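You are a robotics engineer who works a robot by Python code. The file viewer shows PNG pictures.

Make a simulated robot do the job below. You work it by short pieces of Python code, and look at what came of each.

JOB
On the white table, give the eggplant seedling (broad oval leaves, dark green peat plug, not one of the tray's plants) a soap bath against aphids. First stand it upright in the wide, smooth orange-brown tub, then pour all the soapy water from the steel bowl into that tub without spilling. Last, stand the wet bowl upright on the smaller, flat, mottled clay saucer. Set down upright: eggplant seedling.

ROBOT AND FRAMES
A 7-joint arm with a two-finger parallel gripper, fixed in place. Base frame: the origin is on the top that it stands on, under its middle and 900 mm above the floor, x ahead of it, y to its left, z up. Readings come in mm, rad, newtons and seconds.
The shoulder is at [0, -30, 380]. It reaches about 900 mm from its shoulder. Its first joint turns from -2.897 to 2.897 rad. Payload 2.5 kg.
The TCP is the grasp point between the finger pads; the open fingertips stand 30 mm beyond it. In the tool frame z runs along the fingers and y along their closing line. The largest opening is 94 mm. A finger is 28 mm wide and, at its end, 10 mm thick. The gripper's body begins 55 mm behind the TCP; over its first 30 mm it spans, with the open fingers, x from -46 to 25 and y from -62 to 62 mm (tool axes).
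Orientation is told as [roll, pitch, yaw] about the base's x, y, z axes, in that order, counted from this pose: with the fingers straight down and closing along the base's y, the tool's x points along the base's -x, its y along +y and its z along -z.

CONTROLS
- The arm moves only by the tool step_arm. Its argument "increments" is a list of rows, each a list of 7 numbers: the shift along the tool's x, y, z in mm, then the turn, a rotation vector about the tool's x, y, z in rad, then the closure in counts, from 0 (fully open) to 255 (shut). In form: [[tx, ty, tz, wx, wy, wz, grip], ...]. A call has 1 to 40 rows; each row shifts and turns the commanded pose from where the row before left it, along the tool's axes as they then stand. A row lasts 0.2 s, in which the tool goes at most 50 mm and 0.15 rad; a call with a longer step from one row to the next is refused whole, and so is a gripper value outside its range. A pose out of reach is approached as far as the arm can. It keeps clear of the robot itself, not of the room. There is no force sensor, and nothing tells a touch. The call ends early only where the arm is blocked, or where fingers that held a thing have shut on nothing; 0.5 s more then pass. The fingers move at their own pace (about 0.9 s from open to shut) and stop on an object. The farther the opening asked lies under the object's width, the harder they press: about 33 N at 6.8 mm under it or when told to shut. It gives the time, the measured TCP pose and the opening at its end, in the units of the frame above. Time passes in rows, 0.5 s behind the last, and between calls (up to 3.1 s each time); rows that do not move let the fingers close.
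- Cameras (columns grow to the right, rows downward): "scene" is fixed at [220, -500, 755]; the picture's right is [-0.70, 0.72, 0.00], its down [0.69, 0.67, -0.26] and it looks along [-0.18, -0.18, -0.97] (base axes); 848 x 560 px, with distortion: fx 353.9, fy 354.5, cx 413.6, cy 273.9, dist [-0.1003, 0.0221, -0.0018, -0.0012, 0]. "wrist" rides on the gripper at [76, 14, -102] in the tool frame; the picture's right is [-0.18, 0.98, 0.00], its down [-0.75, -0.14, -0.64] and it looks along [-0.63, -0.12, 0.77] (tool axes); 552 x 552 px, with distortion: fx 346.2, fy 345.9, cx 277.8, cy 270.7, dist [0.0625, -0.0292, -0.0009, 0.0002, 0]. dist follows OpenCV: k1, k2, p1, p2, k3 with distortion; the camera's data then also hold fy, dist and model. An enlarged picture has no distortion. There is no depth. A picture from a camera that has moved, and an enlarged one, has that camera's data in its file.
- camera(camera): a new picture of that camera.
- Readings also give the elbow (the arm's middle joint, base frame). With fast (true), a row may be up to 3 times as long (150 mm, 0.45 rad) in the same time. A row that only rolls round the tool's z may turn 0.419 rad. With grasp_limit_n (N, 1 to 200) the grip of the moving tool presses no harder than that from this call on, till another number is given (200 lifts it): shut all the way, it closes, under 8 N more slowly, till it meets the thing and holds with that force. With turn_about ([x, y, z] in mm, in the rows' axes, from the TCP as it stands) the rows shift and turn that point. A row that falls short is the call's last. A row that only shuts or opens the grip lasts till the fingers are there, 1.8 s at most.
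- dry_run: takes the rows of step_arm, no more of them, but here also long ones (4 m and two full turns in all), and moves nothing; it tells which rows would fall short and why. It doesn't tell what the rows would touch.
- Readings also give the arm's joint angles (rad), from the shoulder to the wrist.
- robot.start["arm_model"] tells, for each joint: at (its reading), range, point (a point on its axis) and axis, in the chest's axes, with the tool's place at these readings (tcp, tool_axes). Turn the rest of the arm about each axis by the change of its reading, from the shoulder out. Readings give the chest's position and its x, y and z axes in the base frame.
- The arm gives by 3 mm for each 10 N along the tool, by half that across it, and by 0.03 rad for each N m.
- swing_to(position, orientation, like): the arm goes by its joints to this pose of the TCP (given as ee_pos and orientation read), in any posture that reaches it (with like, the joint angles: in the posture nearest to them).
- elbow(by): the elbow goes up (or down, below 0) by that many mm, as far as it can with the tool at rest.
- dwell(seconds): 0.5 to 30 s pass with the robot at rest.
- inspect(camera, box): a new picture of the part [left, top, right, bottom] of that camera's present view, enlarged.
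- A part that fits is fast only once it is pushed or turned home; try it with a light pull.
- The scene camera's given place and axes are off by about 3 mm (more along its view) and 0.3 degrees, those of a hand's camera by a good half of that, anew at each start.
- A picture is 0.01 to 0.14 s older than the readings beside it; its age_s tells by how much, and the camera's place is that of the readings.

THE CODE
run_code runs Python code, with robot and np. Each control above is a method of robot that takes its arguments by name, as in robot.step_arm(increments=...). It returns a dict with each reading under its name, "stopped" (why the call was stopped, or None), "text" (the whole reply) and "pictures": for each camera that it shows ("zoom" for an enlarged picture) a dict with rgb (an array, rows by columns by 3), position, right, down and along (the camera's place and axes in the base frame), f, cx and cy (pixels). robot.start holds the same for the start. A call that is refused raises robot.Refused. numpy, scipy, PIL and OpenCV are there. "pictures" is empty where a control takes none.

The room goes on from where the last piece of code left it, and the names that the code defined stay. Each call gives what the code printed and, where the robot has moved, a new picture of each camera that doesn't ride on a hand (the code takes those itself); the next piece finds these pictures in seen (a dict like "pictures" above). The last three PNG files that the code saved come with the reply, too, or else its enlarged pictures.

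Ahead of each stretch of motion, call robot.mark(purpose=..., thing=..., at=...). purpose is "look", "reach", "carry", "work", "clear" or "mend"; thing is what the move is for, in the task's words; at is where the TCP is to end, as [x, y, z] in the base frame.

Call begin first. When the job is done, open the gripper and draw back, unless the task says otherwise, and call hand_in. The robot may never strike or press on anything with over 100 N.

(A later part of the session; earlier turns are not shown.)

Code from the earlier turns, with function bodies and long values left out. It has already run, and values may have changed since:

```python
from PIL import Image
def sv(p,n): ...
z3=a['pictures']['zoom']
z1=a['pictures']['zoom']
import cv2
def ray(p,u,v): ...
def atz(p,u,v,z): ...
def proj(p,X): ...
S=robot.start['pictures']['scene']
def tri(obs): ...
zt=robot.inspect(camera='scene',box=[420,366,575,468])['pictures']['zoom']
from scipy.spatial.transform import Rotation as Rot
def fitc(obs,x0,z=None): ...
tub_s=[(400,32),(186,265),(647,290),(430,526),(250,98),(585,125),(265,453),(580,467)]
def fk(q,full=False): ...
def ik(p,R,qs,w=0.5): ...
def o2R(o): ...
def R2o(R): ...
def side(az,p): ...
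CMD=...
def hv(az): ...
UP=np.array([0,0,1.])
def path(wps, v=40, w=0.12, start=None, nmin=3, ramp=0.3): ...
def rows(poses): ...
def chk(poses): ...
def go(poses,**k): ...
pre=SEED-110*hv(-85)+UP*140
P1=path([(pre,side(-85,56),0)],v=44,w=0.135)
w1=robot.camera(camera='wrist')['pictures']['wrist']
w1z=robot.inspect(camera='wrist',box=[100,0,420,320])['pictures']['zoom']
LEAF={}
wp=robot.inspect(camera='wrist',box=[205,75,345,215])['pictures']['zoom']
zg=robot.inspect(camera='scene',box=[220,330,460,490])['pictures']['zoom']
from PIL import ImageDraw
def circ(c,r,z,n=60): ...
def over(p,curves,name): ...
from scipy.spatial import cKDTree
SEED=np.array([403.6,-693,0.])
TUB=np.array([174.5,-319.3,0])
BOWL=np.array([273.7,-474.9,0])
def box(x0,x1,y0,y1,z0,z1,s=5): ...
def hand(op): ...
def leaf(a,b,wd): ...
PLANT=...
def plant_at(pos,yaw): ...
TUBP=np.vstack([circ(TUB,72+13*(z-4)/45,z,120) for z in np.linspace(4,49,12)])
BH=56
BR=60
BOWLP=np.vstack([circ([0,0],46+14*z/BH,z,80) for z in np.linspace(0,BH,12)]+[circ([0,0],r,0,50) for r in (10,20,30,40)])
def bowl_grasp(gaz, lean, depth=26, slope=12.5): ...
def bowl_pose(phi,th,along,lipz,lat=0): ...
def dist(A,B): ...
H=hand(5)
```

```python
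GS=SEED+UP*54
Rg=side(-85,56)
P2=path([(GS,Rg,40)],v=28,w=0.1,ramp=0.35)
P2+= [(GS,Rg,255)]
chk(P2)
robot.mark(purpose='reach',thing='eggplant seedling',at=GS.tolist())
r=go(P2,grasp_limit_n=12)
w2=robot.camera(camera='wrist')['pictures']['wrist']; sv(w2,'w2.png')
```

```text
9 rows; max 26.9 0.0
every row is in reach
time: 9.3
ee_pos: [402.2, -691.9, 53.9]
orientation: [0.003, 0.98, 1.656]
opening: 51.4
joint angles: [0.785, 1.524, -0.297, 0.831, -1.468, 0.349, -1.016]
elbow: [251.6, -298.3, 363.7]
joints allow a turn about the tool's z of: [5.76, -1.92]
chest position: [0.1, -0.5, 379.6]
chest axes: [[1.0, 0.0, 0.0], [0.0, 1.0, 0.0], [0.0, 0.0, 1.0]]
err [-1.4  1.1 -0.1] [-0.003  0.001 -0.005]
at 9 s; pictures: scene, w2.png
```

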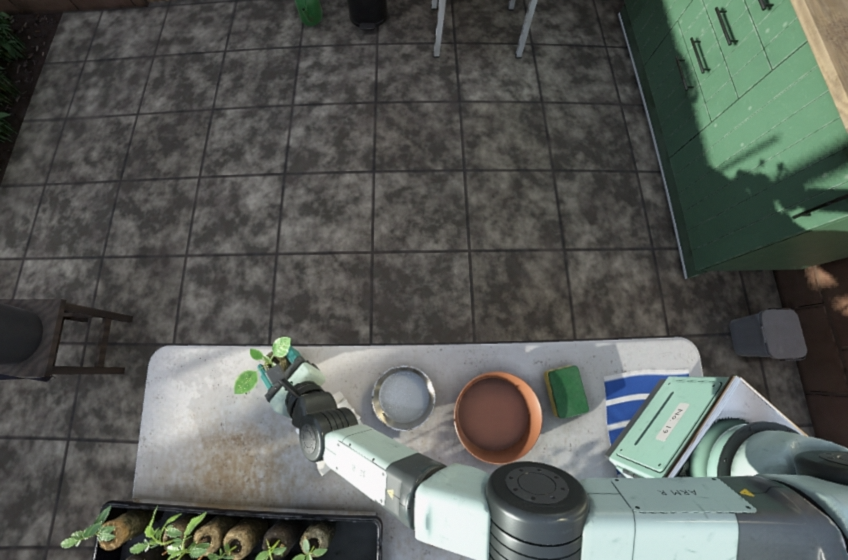

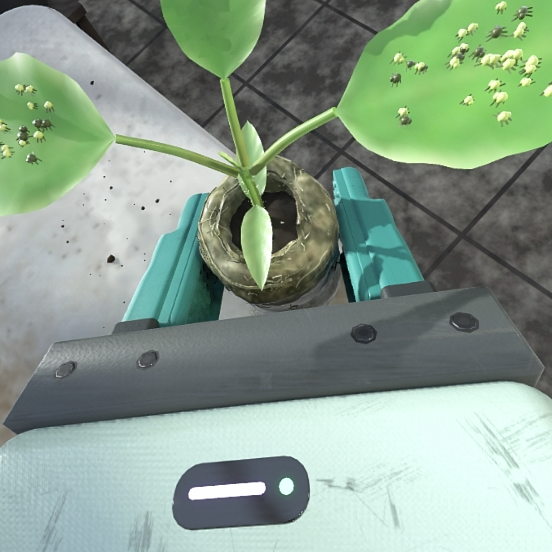

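```python
a=robot.inspect(camera='wrist',box=[160,120,390,350]); wp=a['pictures']['zoom']; print(a['text'])
over(wp,[circ(SEED,24,72),circ(SEED,24,0)],'wpo.png')
print(tri([(w2,262,290),(w1z,292,227),(z1,501,303)]),tri([(w2,115,138),(w1z,201,101),(z1,348,303)]),tri([(w2,337,113),(w1z,341,78),(z1,456,196)]),tri([(w2,111,259),(w1z,123,291),(z1,279,441)]))
print(tri([(w2,111,259),(w1z,123,291)]))
PS=TUB+29*hv(-162); Rp=side(-157,56)
P3=path([(GS+np.array([-6,12,60]),side(-86,56),255),(np.array([345,-590,150.]),side(-100,56),255),(PS+np.array([45,-40,150.]),side(-150,56),255),(PS+UP*128,Rp,255)],v=38,w=0.11,ramp=0.22)
chk(P3)
q=CMD['q']
BW=BOWLP+BOWL
PLT=(PLANT+SEED-GS)@Rg
for a,B,g in P3[::2]+P3[-1:]:
    q,e=ik(a,B,q); Pw=PLT@B.T+a; Hw=hand(51)@B.T+a
    print(a.round(0),q,round(e,1),'plug-bowl %.0f plug-tub %.0f hand-bowl %.0f'%(dist(Pw,BW),dist(Pw,TUBP),dist(Hw,BW)))
for op in (51,66,72):
    print(op,dist(hand(op)@Rp.T+PS+UP*57,TUBP))
```

```text
2.42 times; it has an f, cx and cy of its own
(array([ 402. , -669. ,   90.1]), [0.6, 1.3, 1.7]) (array([ 422.9, -691. ,  123.7]), [1.2, 1.5, 1.4]) (array([ 382.3, -692. ,  123.2]), [0.6, 0.9, 0.9]) (array([ 504.9, -709.9,    3.4]), [1.9, 1.0, 1.3])
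(array([ 509.1, -713.5,   -2.5]), [0.9, 0.9])
19 rows; max 42.2 0.105
every row is in reach
[ 404. -693.   56.] [ 0.789  1.519 -0.289  0.829 -1.461  0.349 -1.032] 0.0 plug-bowl 170 plug-tub 326 hand-bowl 63
[ 401. -688.   95.] [ 0.759  1.408 -0.314  0.963 -1.484  0.335 -0.99 ] 0.0 plug-bowl 164 plug-tub 324 hand-bowl 90
[ 382. -652.  135.] [ 0.668  1.249 -0.359  1.219 -1.5    0.392 -0.853] 0.0 plug-bowl 126 plug-tub 285 hand-bowl 106
[ 342. -585.  150.] [ 0.539  1.119 -0.402  1.525 -1.504  0.493 -0.643] 0.0 plug-bowl 61 plug-tub 211 hand-bowl 88
[ 307. -529.  150.] [ 0.482  1.06  -0.364  1.668 -1.339  0.647 -0.6  ] 0.0 plug-bowl 40 plug-tub 147 hand-bowl 66
[ 273. -474.  150.] [ 0.445  1.015 -0.325  1.78  -1.175  0.776 -0.54 ] 0.0 plug-bowl 53 plug-tub 88 hand-bowl 69
[ 236. -422.  150.] [ 0.425  0.977 -0.291  1.881 -1.018  0.87  -0.464] 0.0 plug-bowl 40 plug-tub 48 hand-bowl 69
[ 195. -372.  150.] [ 0.423  0.943 -0.265  1.987 -0.873  0.921 -0.377] 0.0 plug-bowl 61 plug-tub 47 hand-bowl 76
[ 156. -336.  133.] [ 0.419  0.962 -0.265  2.094 -0.824  0.868 -0.267] 0.0 plug-bowl 101 plug-tub 47 hand-bowl 102
[ 147. -328.  128.] [ 0.42   0.972 -0.265  2.115 -0.817  0.85  -0.242] 0.0 plug-bowl 112 plug-tub 41 hand-bowl 103
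[ 147. -328.  128.] [ 0.42   0.972 -0.265  2.115 -0.817  0.85  -0.242] 0.0 plug-bowl 112 plug-tub 41 hand-bowl 103
51 13.022417893255852
66 8.875915134064732
72 7.445470006610439
at 9 s; pictures: scene, wpo.png
```

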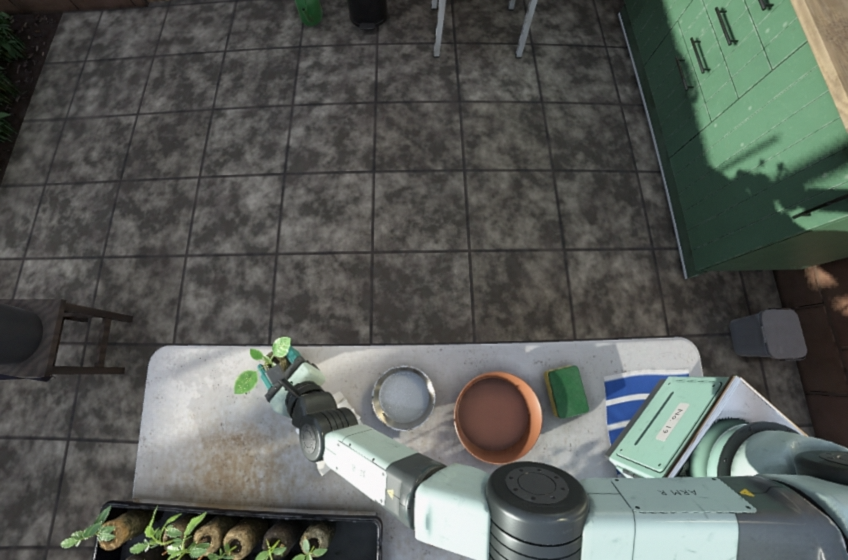

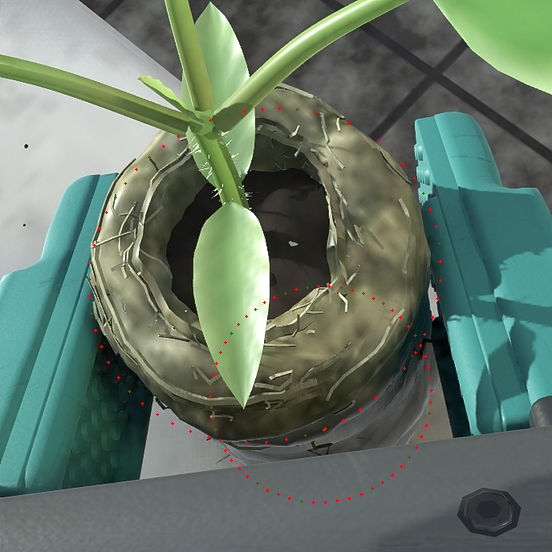

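```python
robot.mark(purpose='carry',thing='eggplant seedling',at=(PS+UP*57).tolist())
P3=path([(GS+np.array([-6,12,60]),side(-86,56),255),(np.array([345,-590,150.]),side(-100,56),255),(PS+np.array([40,-40,145.]),side(-150,56),255),(PS+UP*100,Rp,255)],v=38,w=0.11,ramp=0.22)
for a,B,g in P3[-7:]:
    print(a.round(0),'plug-tub %.0f'%dist(PLT@B.T+a,TUBP))
r=go(P3)
w3=robot.camera(camera='wrist')['pictures']['wrist']; sv(w3,'w3.png')
over(w3,[circ(TUB,85,49,120),circ(TUB,72,4,120)],'w3o.png')
zt2=robot.inspect(camera='scene',box=[400,350,595,478])['pictures']['zoom']; sv(zt2,'zt2.png')
```

```text
[ 226. -415.  147.] plug-tub 44
[ 206. -390.  146.] plug-tub 43
[ 186. -367.  145.] plug-tub 44
[ 167. -347.  129.] plug-tub 41
[ 154. -335.  110.] plug-tub 36
[ 148. -329.  101.] plug-tub 31
[ 147. -328.  100.] plug-tub 30
time: 11.7
ee_pos: [315.5, -546.0, 148.7]
orientation: [-0.004, 0.974, 1.237]
opening: 33.6
joint angles: [0.503, 1.077, -0.374, 1.637, -1.419, 0.593, -0.592]
elbow: [288.7, -204.4, 521.3]
joints allow a turn about the tool's z of: [5.585, -2.443]
chest position: [0.1, -0.5, 379.6]
chest axes: [[1.0, 0.0, 0.0], [0.0, 1.0, 0.0], [0.0, 0.0, 1.0]]
stopped in row 9: the held thing left the tool; the commanded pose is now the measured one
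STOPPED stopped in row 9: the held thing left the tool; the commanded pose is now the measured one
err [0. 0. 0.] [0. 0. 0.]
at 13 s; pictures: scene, w3.png, w3o.png, zt2.png
```

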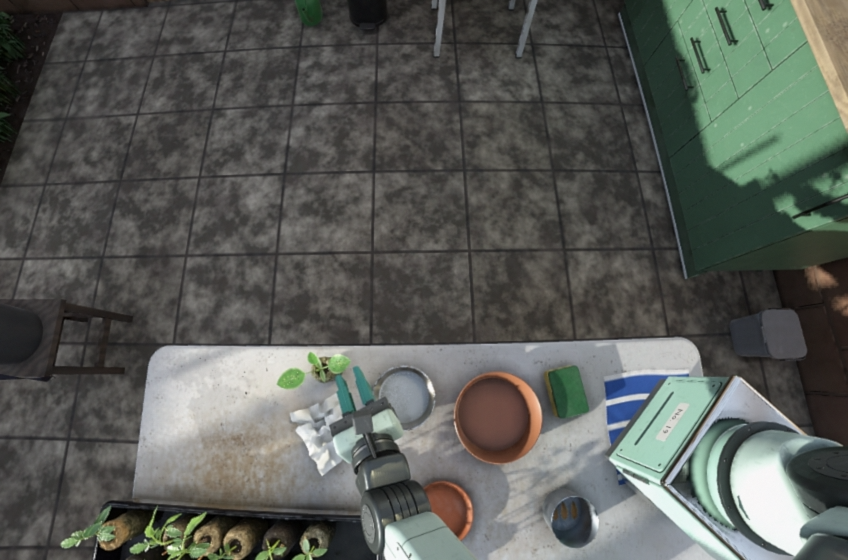

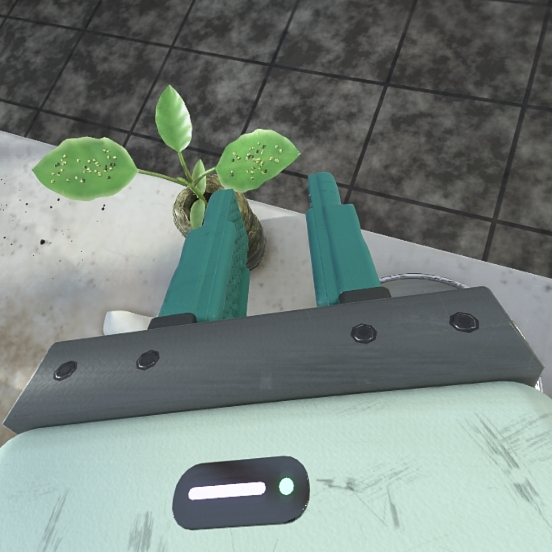

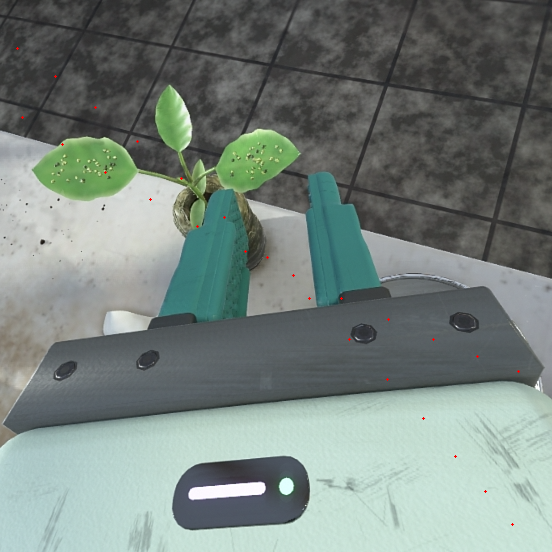

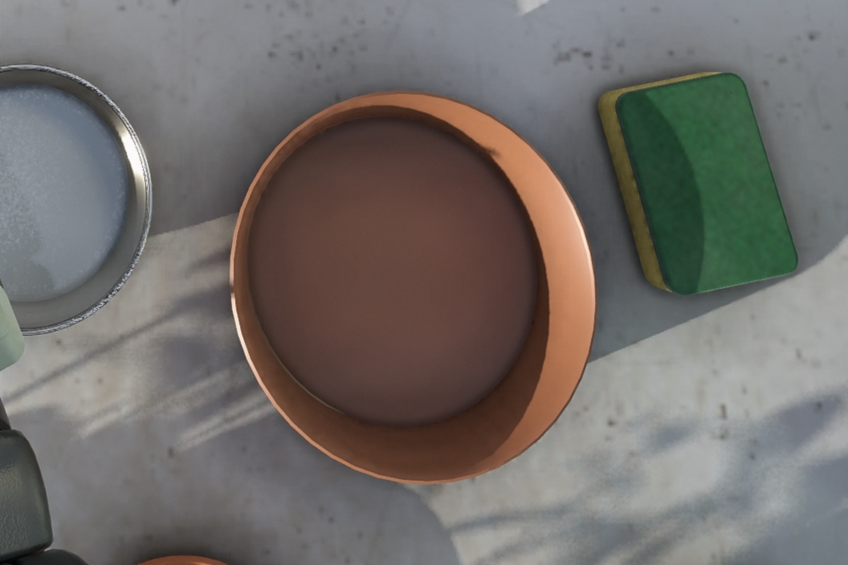

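```python
z5=robot.inspect(camera='scene',box=[258,330,378,409])['pictures']['zoom']; sv(z5,'z5.png')
w3z=robot.inspect(camera='wrist',box=[20,50,320,350])['pictures']['zoom']; sv(w3z,'w3z.png')
w3f=robot.inspect(camera='wrist',box=[150,140,390,380])['pictures']['zoom']; sv(w3f,'w3f.png')
```

```text
at 13 s; pictures: z5.png, w3z.png, w3f.png
```

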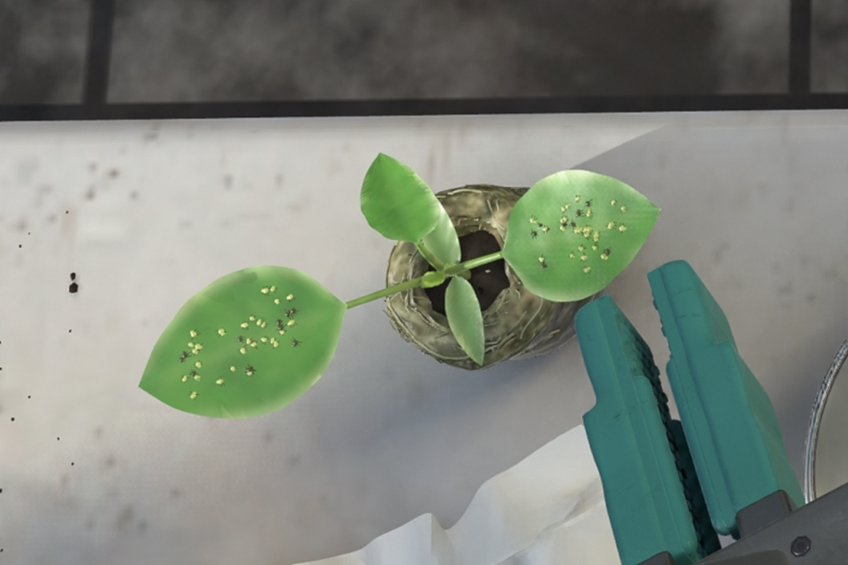

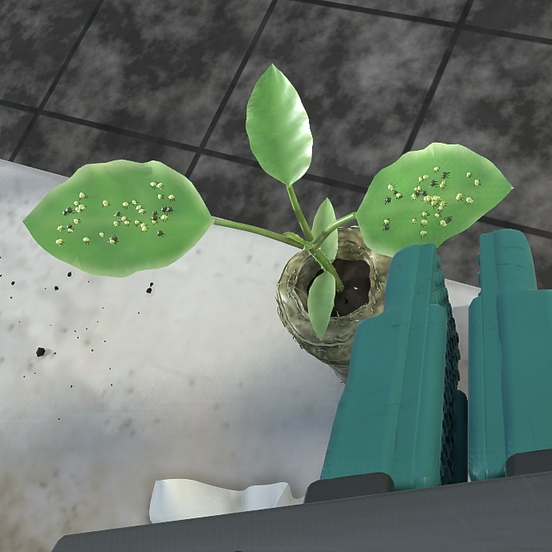

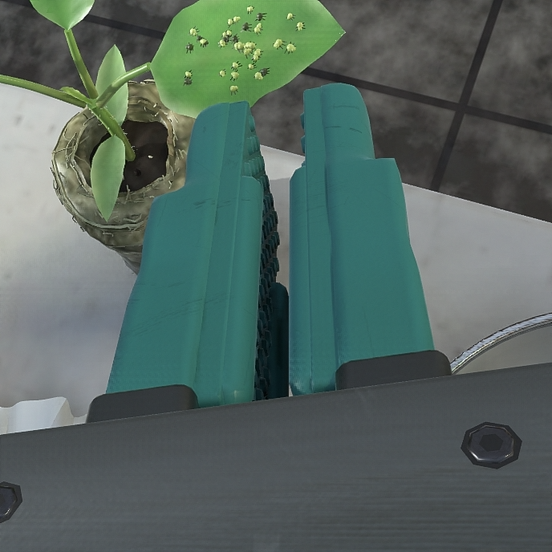

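```python
L2={}
for n,a,b in [('bigtip',(23,221),(139,386)),('bigbase',(213,220),(346,305)),('l2tip',(513,187),(661,211)),('l2base',(357,215),(503,255)),('l3base',(289,185),(417,242)),('l3tip',(273,64),(380,152)),('cottip',(320,340),(482,365)),('node',(312,246),(444,274))]:
    X,e=tri([(w3z,*a),(z5,*b)]); L2[n]=X; print(n,X,e)
ks=list(LEAF); A=np.array([LEAF[k] for k in ks]);B=np.array([L2[k] for k in ks])
Rr,rs=Rot.align_vectors(B-B.mean(0),A-A.mean(0)); print(Rr.as_rotvec(degrees=True),rs, Rr.apply(SEED-A.mean(0))+B.mean(0))
yaw=Rr.as_rotvec(degrees=True)[2]
S2=Rot.from_euler('z',yaw,degrees=True).apply(SEED-A.mean(0))+B.mean(0); print(S2); S2[2]=0
cs=[circ(S2,23,0),circ(S2,25.5,30),circ(S2,24,72)]
over(z5,cs,'z5o.png')
def crop(p,b,s):
    q=dict(p); im=Image.fromarray(p['rgb']).crop(b); q['rgb']=np.array(im.resize((im.width*s,im.height*s),Image.BICUBIC))
    q['f']=p['f']*s;q['fy']=p.get('fy',p['f'])*s;q['cx']=(p['cx']-b[0]+.5)*s-.5;q['cy']=(p['cy']-b[1]+.5)*s-.5;return q
over(crop(w3,(150,150,300,300),4),cs,'w3o.png')
w3g=robot.inspect(camera='wrist',box=[150,140,390,380])['pictures']['zoom']; sv(w3g,'w3g.png')
print('paper corners',[atz(S,u,v,5).round(0) for u,v in [(339,391),(290,414),(323,475),(367,437),(315,405),(352,409)]])
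print('paper tip',tri([(w1z,191,459),(w3z,156,480)]),tri([(w1z,191,459),(S,290,414)]))
```

```text
bigtip [ 406.  -646.7  134.7] [0.1, 0.1]
bigbase [ 359.9 -626.2  126.4] [0.6, 0.6]
l2tip [ 287.8 -585.   138.7] [1.3, 1.3]
l2base [ 324.1 -607.   126.3] [0.7, 0.7]
l3base [ 337.1 -624.9  126.6] [0.7, 0.7]
l3tip [ 325.8 -644.3  144.6] [0.7, 0.7]
cottip [ 351.4 -594.9   98.1] [0.7, 0.7]
node [ 340.8 -617.3  109.1] [0.6, 0.6]
[  2.239   0.417 -29.269] 3.100923079997879 [ 342.285 -613.57     4.014]
[ 341.953 -618.229    4.071]
paper corners [array([ 361., -576.,    5.]), array([ 464., -614.,    5.]), array([ 496., -481.,    5.]), array([ 383., -471.,    5.]), array([ 415., -590.,    5.]), array([ 367., -531.,    5.])]
paper tip (array([ 463.3, -617.4,    8. ]), [1.2, 1.2]) (array([ 455.9, -609.8,   30.1]), [0.3, 0.3])
at 13 s; pictures: z5o.png, w3o.png, w3g.png
```

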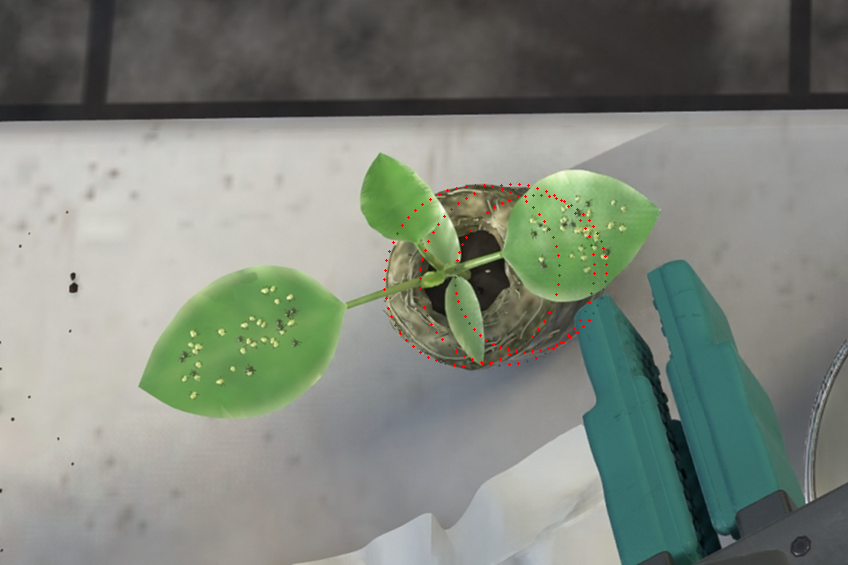

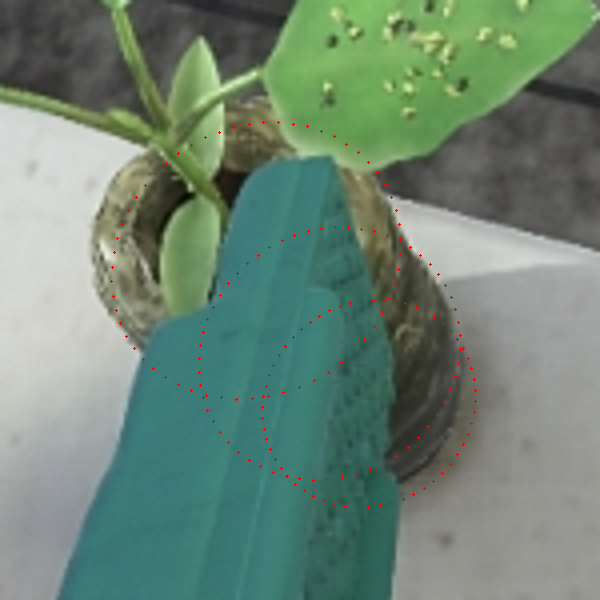

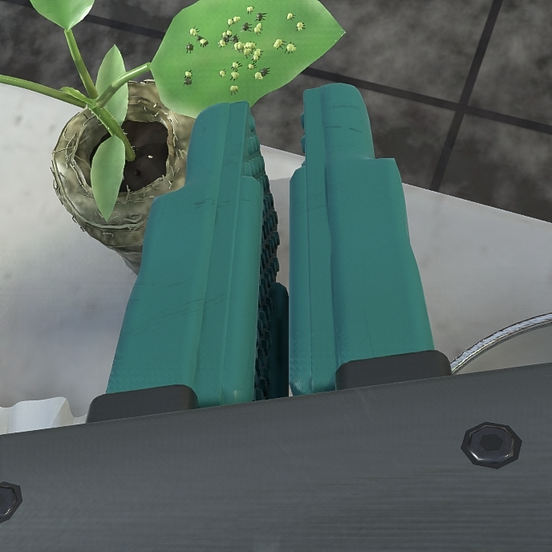

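```python
S2=np.array([343.2,-619.0,0]); Rg2=side(-122,52); GS2=S2+UP*41+1.0*hv(-122)
PL=plant_at(S2,-29)
CMD['g']=230
pre2=S2-72*hv(-122)+UP*102
P4=path([(np.array([350,-545,135.]),side(-116,54),90),(pre2,Rg2,10),(GS2,Rg2,30)],v=26,w=0.1,ramp=0.25)
for a,B,g in P4:
    Hw=hand(94*(1-g/255))@B.T+a
    print(a.round(0),round(g),'plant %.0f bowl %.0f minz %.0f'%(dist(Hw,PL),dist(Hw,BW),Hw[:,2].min()))
chk(P4)
```

```text
[ 319. -546.  148.] 219 plant 10 bowl 68 minz 119
[ 334. -545.  143.] 160 plant 13 bowl 62 minz 114
[ 354. -545.  132.] 82 plant 22 bowl 50 minz 103
[ 374. -551.  116.] 41 plant 28 bowl 38 minz 86
[ 381. -560.   98.] 11 plant 36 bowl 30 minz 69
[ 380. -572.   82.] 16 plant 23 bowl 26 minz 53
[ 373. -586.   67.] 21 plant 13 bowl 28 minz 37
[ 360. -604.   52.] 26 plant 12 bowl 22 minz 23
[ 346. -617.   43.] 29 plant 7 bowl 18 minz 13
[ 343. -620.   41.] 30 plant 3 bowl 17 minz 11
10 rows; max 26.9 0.075
every row is in reach
at 13 s; pictures: scene
```

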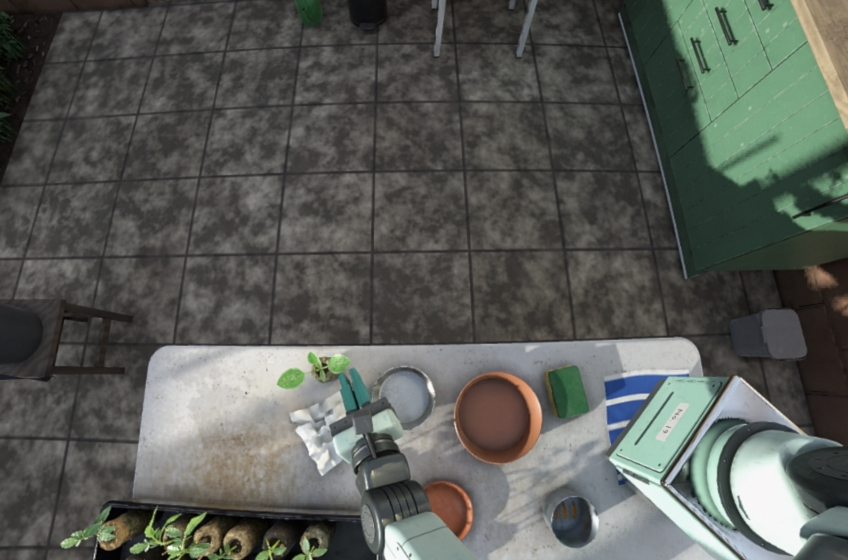

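```python
Rg2=side(-122,53); GS2=S2+UP*42+0.5*hv(-122)
pre2=S2-62*hv(-122)+UP*92
P4=path([(np.array([352,-546,132.]),side(-116,54),60),(pre2,Rg2,10)],v=24,w=0.1,ramp=0.3)
robot.mark(purpose='mend',thing='eggplant seedling',at=GS2.tolist())
r=go(P4,grasp_limit_n=30)
w4=robot.camera(camera='wrist')['pictures']['wrist']
over(w4,[circ(S2,23,0),circ(S2,25.5,30),circ(S2,24,72)],'w4o.png')
w4z=robot.inspect(camera='wrist',box=[190,70,370,250])['pictures']['zoom']
over(w4z,[circ(S2,23,0),circ(S2,25.5,30),circ(S2,24,72)],'w4z.png')
```

```text
time: 15.0
ee_pos: [376.1, -565.1, 90.4]
orientation: [0.0, 0.925, 1.014]
opening: 88.4
joint angles: [0.625, 1.344, -0.168, 1.068, -1.021, 0.934, -0.948]
elbow: [294.1, -246.9, 426.0]
joints allow a turn about the tool's z of: [4.887, -2.094]
chest position: [0.1, -0.5, 379.6]
chest axes: [[1.0, 0.0, 0.0], [0.0, 1.0, 0.0], [0.0, 0.0, 1.0]]
err [ 0.045  1.321 -1.6  ] [ 0.    -0.     0.002]
at 15 s; pictures: scene, w4o.png, w4z.png
```

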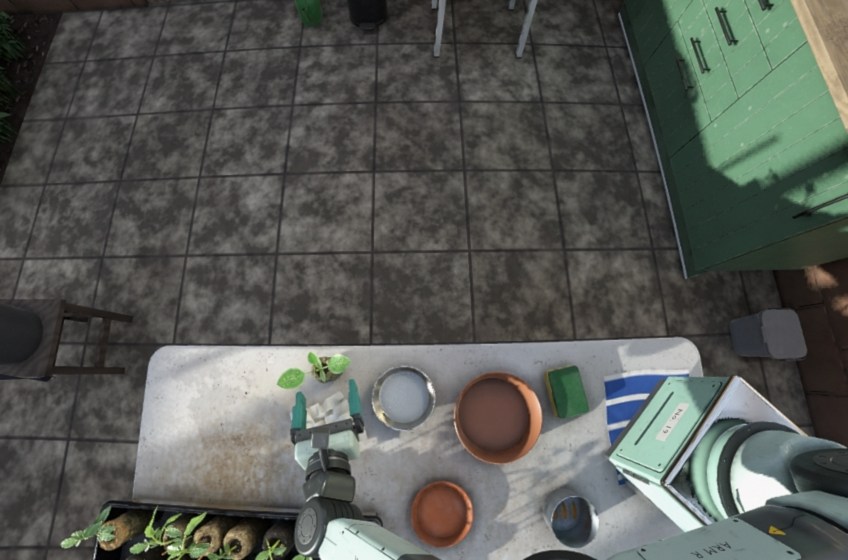

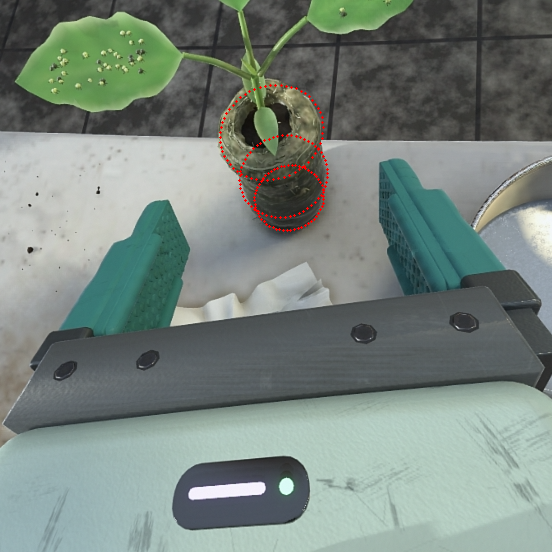

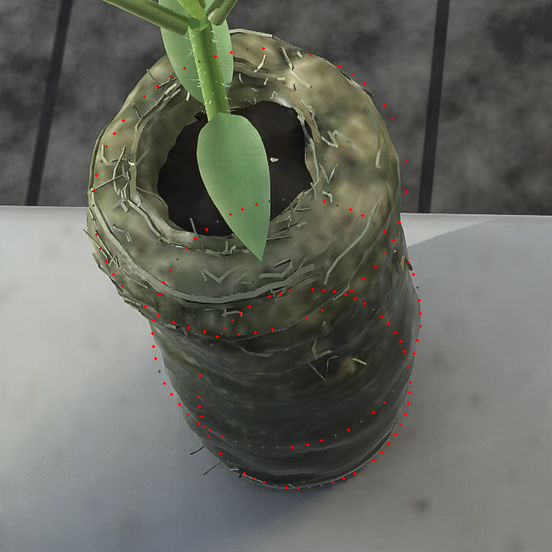

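```python
GS2=S2+UP*43+np.array([0.3,-1.0,0])
P5=path([(GS2,Rg2,50)],v=22,w=0.1,ramp=0.35)+[(GS2,Rg2,255)]
r=go(P5,grasp_limit_n=30)
w5=robot.camera(camera='wrist')['pictures']['wrist']; sv(w5,'w5.png')
w5z=robot.inspect(camera='wrist',box=[140,90,390,340])['pictures']['zoom']; sv(w5z,'w5z.png')
```

```text
time: 17.8
ee_pos: [344.1, -618.7, 41.2]
orientation: [0.002, 0.924, 1.014]
opening: 48.2
joint angles: [0.737, 1.515, -0.176, 0.841, -1.018, 0.902, -1.033]
elbow: [268.7, -281.7, 363.3]
joints allow a turn about the tool's z of: [4.712, -1.92]
chest position: [0.1, -0.5, 379.6]
chest axes: [[1.0, 0.0, 0.0], [0.0, 1.0, 0.0], [0.0, 0.0, 1.0]]
err [ 0.6  1.3 -1.8] [0.002 0.    0.   ]
at 18 s; pictures: scene, w5.png, w5z.png
```

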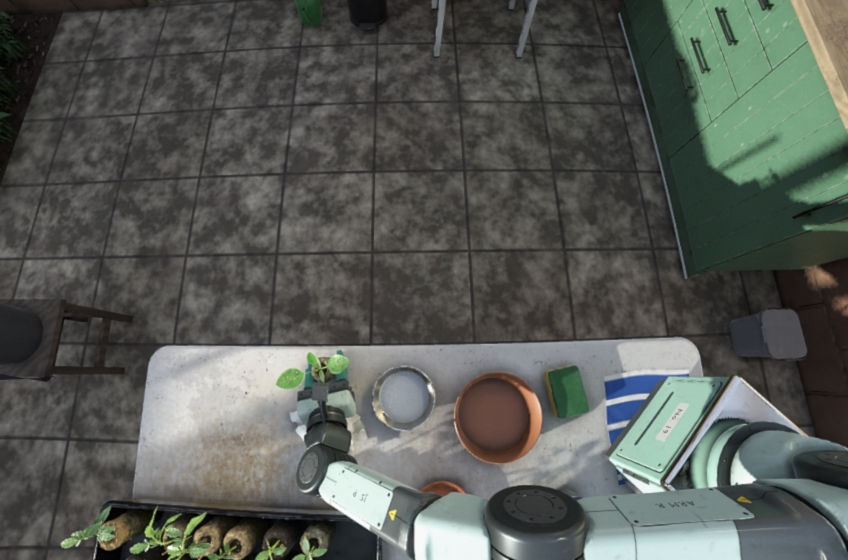

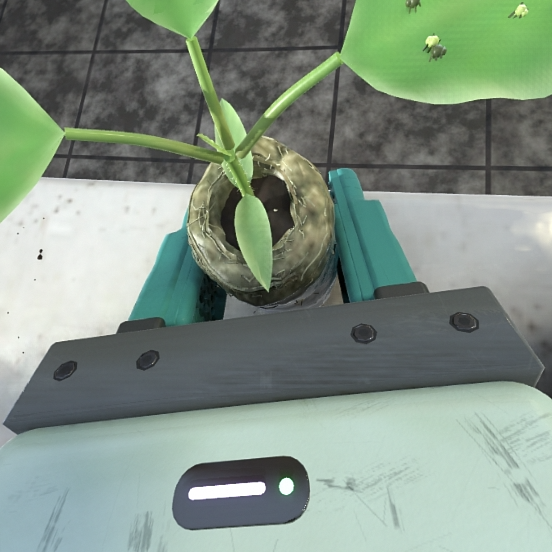

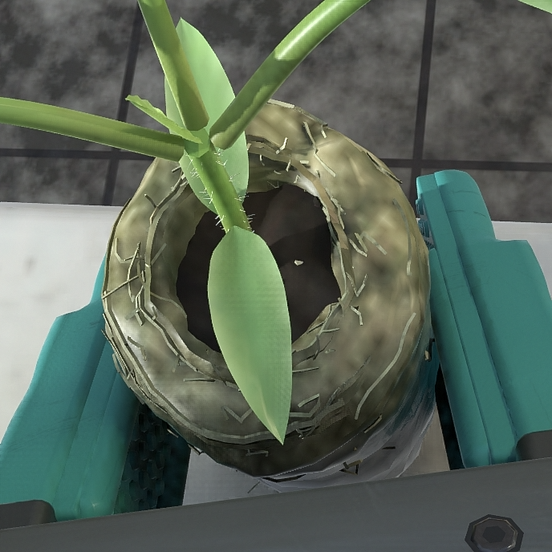

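```python
PS=TUB+26*hv(-162); Rp=side(-160,53)
robot.mark(purpose='carry',thing='eggplant seedling',at=(PS+UP*46).tolist())
P6=path([(GS2+UP*28,Rg2,255)],v=14,w=0.1,ramp=0.35)
r=go(P6)
w6z=robot.inspect(camera='wrist',box=[140,90,390,340])['pictures']['zoom']; sv(w6z,'w6z.png')
def shift(a,b,box):
    x0,y0,x1,y1=box
    res=cv2.matchTemplate(b['rgb'],np.ascontiguousarray(a['rgb'][y0:y1,x0:x1]),cv2.TM_CCOEFF_NORMED); _,m,_,l=cv2.minMaxLoc(res); return l[0]-x0,l[1]-y0,round(m,2)
print(shift(w5z,w6z,(170,180,380,450)))
```

```text
time: 19.1
ee_pos: [345.8, -618.9, 70.4]
orientation: [0.004, 0.924, 1.014]
opening: 48.2
joint angles: [0.728, 1.436, -0.182, 0.922, -1.016, 0.895, -1.037]
elbow: [269.1, -279.6, 393.2]
joints allow a turn about the tool's z of: [4.712, -1.92]
chest position: [0.1, -0.5, 379.6]
chest axes: [[1.0, 0.0, 0.0], [0.0, 1.0, 0.0], [0.0, 0.0, 1.0]]
err [ 2.3  1.1 -0.6] [ 0.002  0.002 -0.001]
(0, 0, 1.0)
at 19 s; pictures: scene, w6z.png
```

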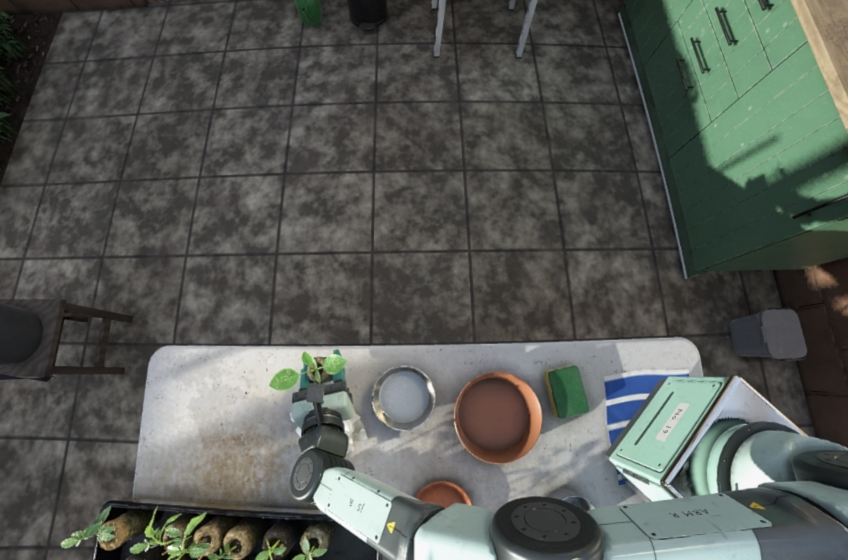

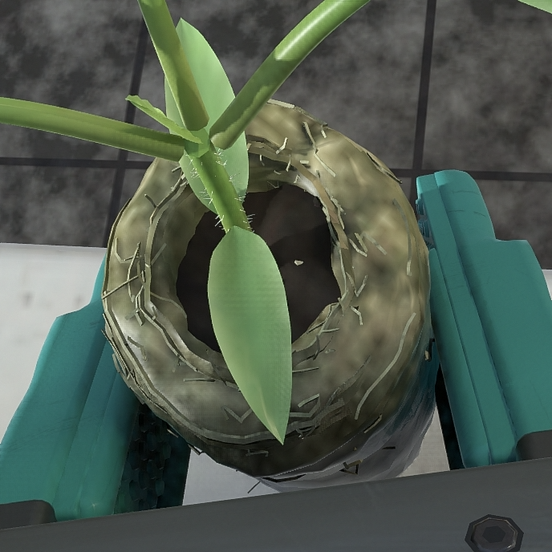

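```python
PLT=(plant_at(S2,-29)-np.array([344.1,-618.7,41.2]))@Rg2
P7=path([(np.array([328,-590,120.]),side(-125,53),255),(np.array([280,-510,128.]),side(-135,53),255),(PS+np.array([22,-26,122.]),side(-158,53),255),(PS+UP*78,Rp,255)],v=30,w=0.1,ramp=0.22)
for a,B,g in P7:
    Pw=PLT@B.T+a; Hw=hand(50)@B.T+a
    print(a.round(0),'plug-bowl %.0f plug-tub %.0f hand-bowl %.0f hand-tub %.0f'%(dist(Pw,BW),dist(Pw,TUBP),dist(Hw,BW),dist(Hw,TUBP)))
d=robot.dry_run(increments=rows(P7))['text'];print(d)
if 'every row' in d:
    r=go(P7)
    w7=robot.camera(camera='wrist')['pictures']['wrist']
    over(w7,[circ(TUB,85,49,120),circ(TUB,72,4,120)],'w7o.png')
    w7z=robot.inspect(camera='wrist',box=[140,90,390,340])['pictures']['zoom']; print(shift(w5z,w7z,(170,180,380,450)))
    zt2=robot.inspect(camera='scene',box=[400,350,595,478])['pictures']['zoom']; sv(zt2,'zt2.png')
```

```text
[ 343. -619.   73.] plug-bowl 76 plug-tub 234 hand-bowl 35 hand-tub 177
[ 342. -616.   83.] plug-bowl 72 plug-tub 231 hand-bowl 43 hand-tub 178
[ 337. -607.  103.] plug-bowl 62 plug-tub 221 hand-bowl 59 hand-tub 177
[ 329. -591.  120.] plug-bowl 50 plug-tub 205 hand-bowl 58 hand-tub 170
[ 317. -570.  124.] plug-bowl 34 plug-tub 182 hand-bowl 47 hand-tub 154
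[ 302. -545.  127.] plug-bowl 29 plug-tub 154 hand-bowl 41 hand-tub 134
[ 286. -519.  128.] plug-bowl 31 plug-tub 125 hand-bowl 45 hand-tub 117
[ 270. -494.  128.] plug-bowl 35 plug-tub 98 hand-bowl 43 hand-tub 96
[ 253. -469.  128.] plug-bowl 34 plug-tub 71 hand-bowl 43 hand-tub 74
[ 236. -443.  127.] plug-bowl 30 plug-tub 47 hand-bowl 46 hand-tub 54
[ 219. -418.  126.] plug-bowl 29 plug-tub 36 hand-bowl 41 hand-tub 48
[ 202. -394.  125.] plug-bowl 38 plug-tub 35 hand-bowl 45 hand-tub 52
[ 186. -372.  124.] plug-bowl 58 plug-tub 34 hand-bowl 61 hand-tub 46
[ 172. -354.  122.] plug-bowl 78 plug-tub 41 hand-bowl 76 hand-tub 45
[ 161. -340.  108.] plug-bowl 93 plug-tub 40 hand-bowl 79 hand-tub 38
[ 154. -331.   89.] plug-bowl 104 plug-tub 34 hand-bowl 71 hand-tub 31
[ 150. -328.   79.] plug-bowl 109 plug-tub 30 hand-bowl 69 hand-tub 27
[ 150. -327.   78.] plug-bowl 110 plug-tub 30 hand-bowl 69 hand-tub 26
every row is in reach
time: 23.0
ee_pos: [149.9, -326.4, 77.8]
orientation: [0.002, 0.929, 0.354]
opening: 48.2
joint angles: [0.476, 1.089, -0.215, 2.035, -0.805, 0.801, -0.19]
elbow: [298.6, -193.2, 516.3]
joints allow a turn about the tool's z of: [4.887, -3.142]
chest position: [0.1, -0.5, 379.6]
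chest axes: [[1.0, 0.0, 0.0], [0.0, 1.0, 0.0], [0.0, 0.0, 1.0]]
err [ 0.127  0.934 -0.2  ] [-0.     0.004  0.003]
(0, 0, 0.88)
at 23 s; pictures: scene, w7o.png, zt2.png
```

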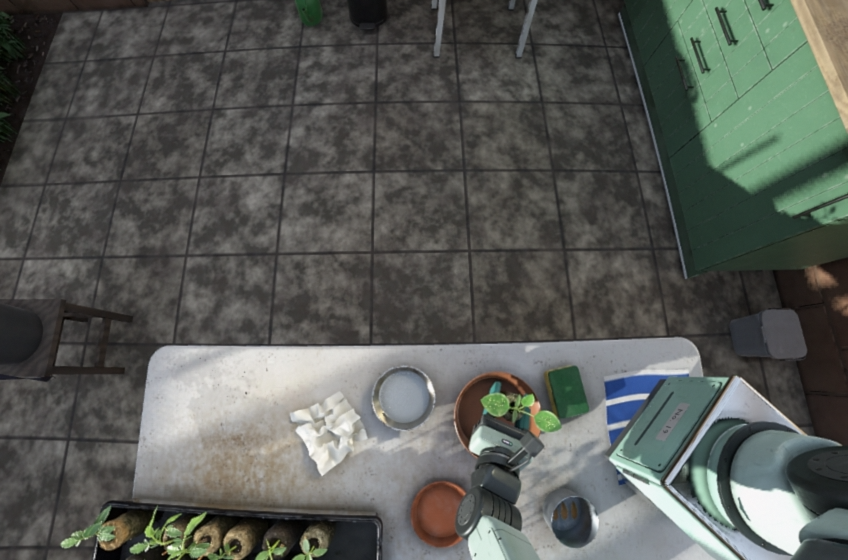

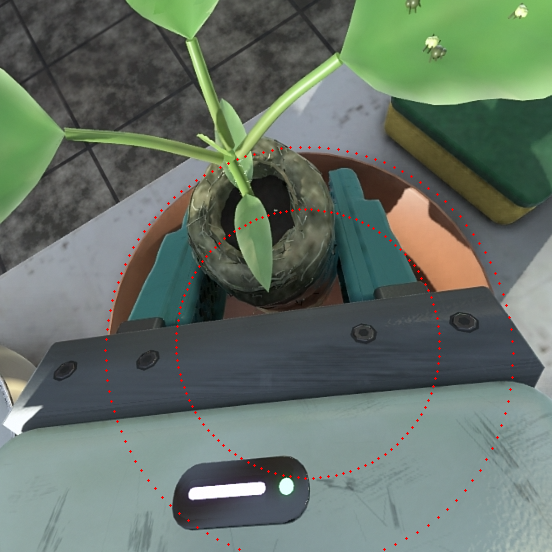

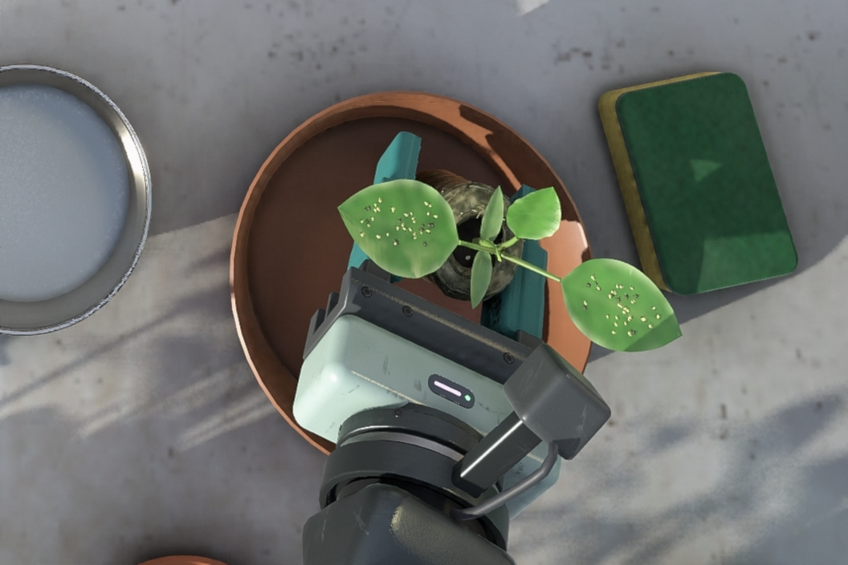

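```python
print(fitc([(zt,tub_s),(w7,[(109,325),(120,281),(150,228),(181,194),(320,153),(380,168),(430,199),(470,245),(490,284)])],[175,-315,80,50]))
PS=TUB+24*hv(-162)
for op in (50,64): print(op,dist(hand(op)@Rp.T+PS+UP*44,TUBP))
P8=path([(PS+UP*44.0,Rp,255)],v=11,w=0.1,ramp=0.4)
r=go(P8)
w8=robot.camera(camera='wrist')['pictures']['wrist']; sv(w8,'w8.png')
w8z=robot.inspect(camera='wrist',box=[140,90,390,340])['pictures']['zoom']; print(shift(w7z,w8z,(170,180,380,450)),shift(w7z,w8z,(120,40,330,200)))
```

```text
(array([ 175.7, -319.4,   84.3,   48.5]), np.float64(2.4))
50 14.064944503754077
64 10.512222283261439
time: 24.2
ee_pos: [152.6, -326.1, 44.9]
orientation: [0.002, 0.929, 0.354]
opening: 48.2
joint angles: [0.476, 1.178, -0.211, 1.977, -0.803, 0.777, -0.166]
elbow: [308.4, -197.5, 485.9]
joints allow a turn about the tool's z of: [4.712, -3.142]
chest position: [0.1, -0.5, 379.6]
chest axes: [[1.0, 0.0, 0.0], [0.0, 1.0, -0.0001], [0.0, 0.0001, 1.0]]
err [0.925 0.616 0.9  ] [-0.     0.004  0.003]
(0, 0, 1.0) (0, 0, 0.65)
at 24 s; pictures: scene, w8.png
```

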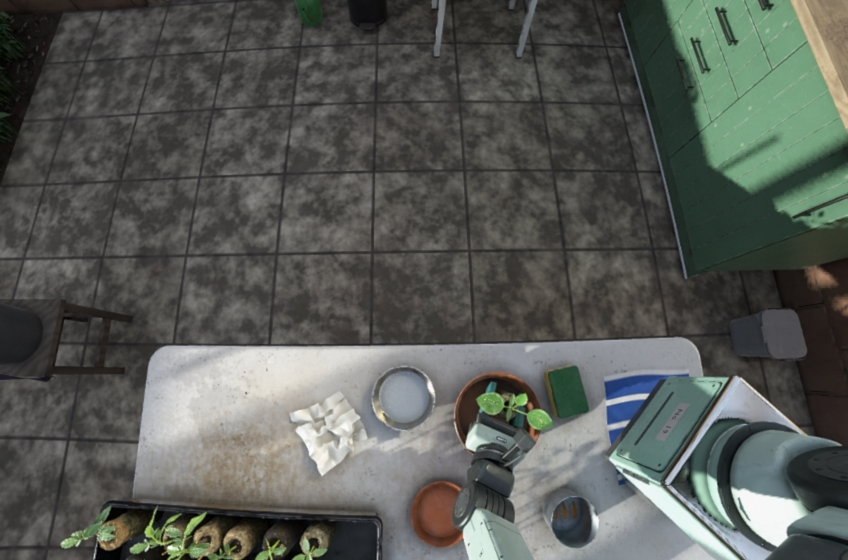

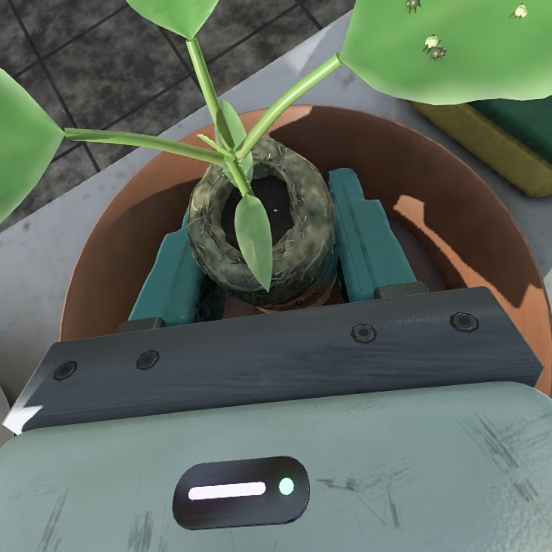

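```python
TUB=np.array([175.7,-319.4,0]); TUBP=np.vstack([circ(TUB,72+12.5*(z-4)/45,z,120) for z in np.linspace(4,49,12)])
PL=PLT@Rp.T+np.array([152.6,-326.1,44.9])
GAZ=-42
gp,gR=bowl_grasp(GAZ,-45,depth=28); print(gp+BOWL,R2o(gR))
p0=CMD['p'].copy()
preB=BOWL+gp+UP*52+hv(GAZ)*6
P9a=[(p0,Rp,72)]
P9=path([(p0-Rp[:,2]*95,Rp,72),(np.array([285,-350,122.]),side(-158,50),110),(preB,gR,160)],v=36,w=0.1,ramp=0.25,start=(p0,Rp,72))
q=CMD['q']
for a,B,g in P9+[(BOWL+gp,gR,160)]:
    q,e=ik(a,B,q); Hw=hand(94*(1-g/255))@B.T+a
    print(a.round(0),q,round(e,1),'plant %.0f tub %.0f bowl %.0f'%(dist(Hw,PL),dist(Hw,TUBP),dist(Hw,BW)))
chk(P9a+P9+[(BOWL+gp,gR,160)])
```

```text
[ 320.533 -507.363   59.515] [0.304 0.762 1.051]
[ 153. -325.   46.] [ 0.474  1.173 -0.207  1.98  -0.797  0.779 -0.163] 0.0 plant 6 tub 9 bowl 60
[ 163. -317.   56.] [ 0.459  1.142 -0.19   1.988 -0.777  0.809 -0.169] 0.0 plant 5 tub 14 bowl 66
[ 184. -306.   75.] [ 0.439  1.091 -0.158  1.982 -0.737  0.876 -0.192] 0.0 plant 3 tub 22 bowl 78
[ 209. -301.   94.] [ 0.427  1.049 -0.128  1.943 -0.696  0.958 -0.23 ] 0.0 plant 20 tub 32 bowl 77
[ 236. -304.  107.] [ 0.425  1.027 -0.106  1.88  -0.668  1.028 -0.276] 0.0 plant 36 tub 33 bowl 75
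[ 265. -325.  118.] [ 0.448  1.025 -0.093  1.771 -0.657  1.092 -0.354] 0.0 plant 50 tub 40 bowl 58
[ 286. -351.  122.] [ 0.482  1.043 -0.089  1.668 -0.662  1.128 -0.431] 0.0 plant 63 tub 43 bowl 44
[ 298. -377.  122.] [ 0.512  1.065 -0.082  1.596 -0.701  1.139 -0.543] 0.0 plant 65 tub 47 bowl 35
[ 308. -404.  121.] [ 0.547  1.09  -0.075  1.52  -0.74   1.143 -0.663] 0.0 plant 76 tub 57 bowl 33
[ 316. -434.  120.] [ 0.587  1.119 -0.067  1.438 -0.776  1.141 -0.789] 0.0 plant 96 tub 75 bowl 31
[ 322. -467.  117.] [ 0.633  1.154 -0.059  1.35  -0.81   1.134 -0.921] 0.0 plant 120 tub 98 bowl 26
[ 325. -495.  114.] [ 0.674  1.187 -0.051  1.272 -0.835  1.124 -1.033] 0.0 plant 136 tub 120 bowl 24
[ 325. -509.  112.] [ 0.696  1.205 -0.046  1.232 -0.847  1.118 -1.089] 0.0 plant 140 tub 131 bowl 25
[ 325. -511.  112.] [ 0.699  1.208 -0.046  1.225 -0.848  1.117 -1.099] 0.0 plant 141 tub 133 bowl 25
[ 321. -507.   60.] [ 0.695  1.313 -0.054  1.181 -0.86   1.074 -1.049] 0.0 plant 134 tub 104 bowl 13
16 rows; max 52.3 0.095
every row is in reach
at 24 s; pictures: scene
```

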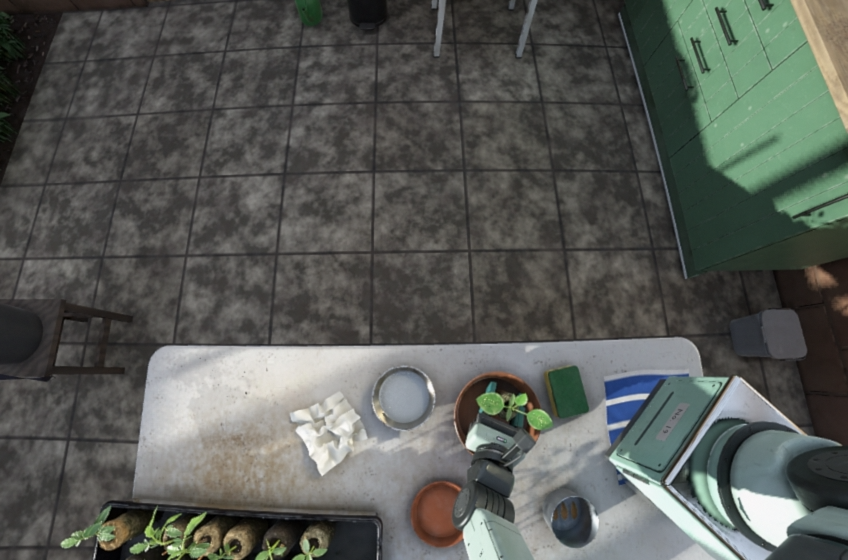

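```python
back=p0-Rp[:,2]*100
robot.mark(purpose='clear',thing='eggplant seedling',at=back.tolist())
r=go(P9a+path([(back,Rp,72)],v=28,ramp=0.3,start=(p0,Rp,72)))
w9=robot.camera(camera='wrist')['pictures']['wrist']; sv(w9,'w9.png')
if r['stopped'] is None:
    robot.mark(purpose='reach',thing='steel bowl',at=(BOWL+gp).tolist())
    P10=path([(np.array([292,-385,118.]),side(-152,49),130),(preB,gR,160)],v=38,w=0.1,ramp=0.3)
    print([round(dist(hand(94*(1-g/255))@B.T+a,np.vstack([PL,TUBP,BW]))) for a,B,g in P10])
    r=go(P10)
    w10=robot.camera(camera='wrist')['pictures']['wrist']; over(w10,[circ(BOWL,60,56,120),circ(BOWL,50.2,23,120)],'w10.png')
    zb2=robot.inspect(camera='scene',box=[320,340,560,498])['pictures']['zoom']; sv(zb2,'zb2.png')
```

```text
time: 26.2
ee_pos: [228.0, -299.8, 104.4]
orientation: [0.002, 0.929, 0.356]
opening: 68.1
joint angles: [0.414, 1.033, -0.117, 1.904, -0.668, 1.012, -0.262]
elbow: [301.7, -167.7, 534.7]
joints allow a turn about the tool's z of: [4.712, -3.142]
chest position: [0.1, -0.5, 379.6]
chest axes: [[1.0, 0.0, 0.0], [0.0, 1.0, 0.0], [0.0, 0.0, 1.0]]
err [ 1.278 -0.399  0.218] [-0.     0.004  0.005]
[35, 30, 40, 32, 32, 33, 26, 24, 25, 25]
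time: 28.7
ee_pos: [325.5, -509.6, 109.6]
orientation: [0.304, 0.763, 1.051]
opening: 35.0
joint angles: [0.688, 1.211, -0.063, 1.223, -0.833, 1.108, -1.103]
elbow: [271.7, -255.3, 474.6]
joints allow a turn about the tool's z of: [5.061, -1.92]
chest position: [0.1, -0.5, 379.6]
chest axes: [[1.0, 0.0, 0.0], [0.0, 1.0, 0.0], [0.0, 0.0, 1.0]]
err [ 0.508  1.778 -1.915] [-0.001  0.001 -0.   ]
at 29 s; pictures: scene, w9.png, w10.png, zb2.png
```

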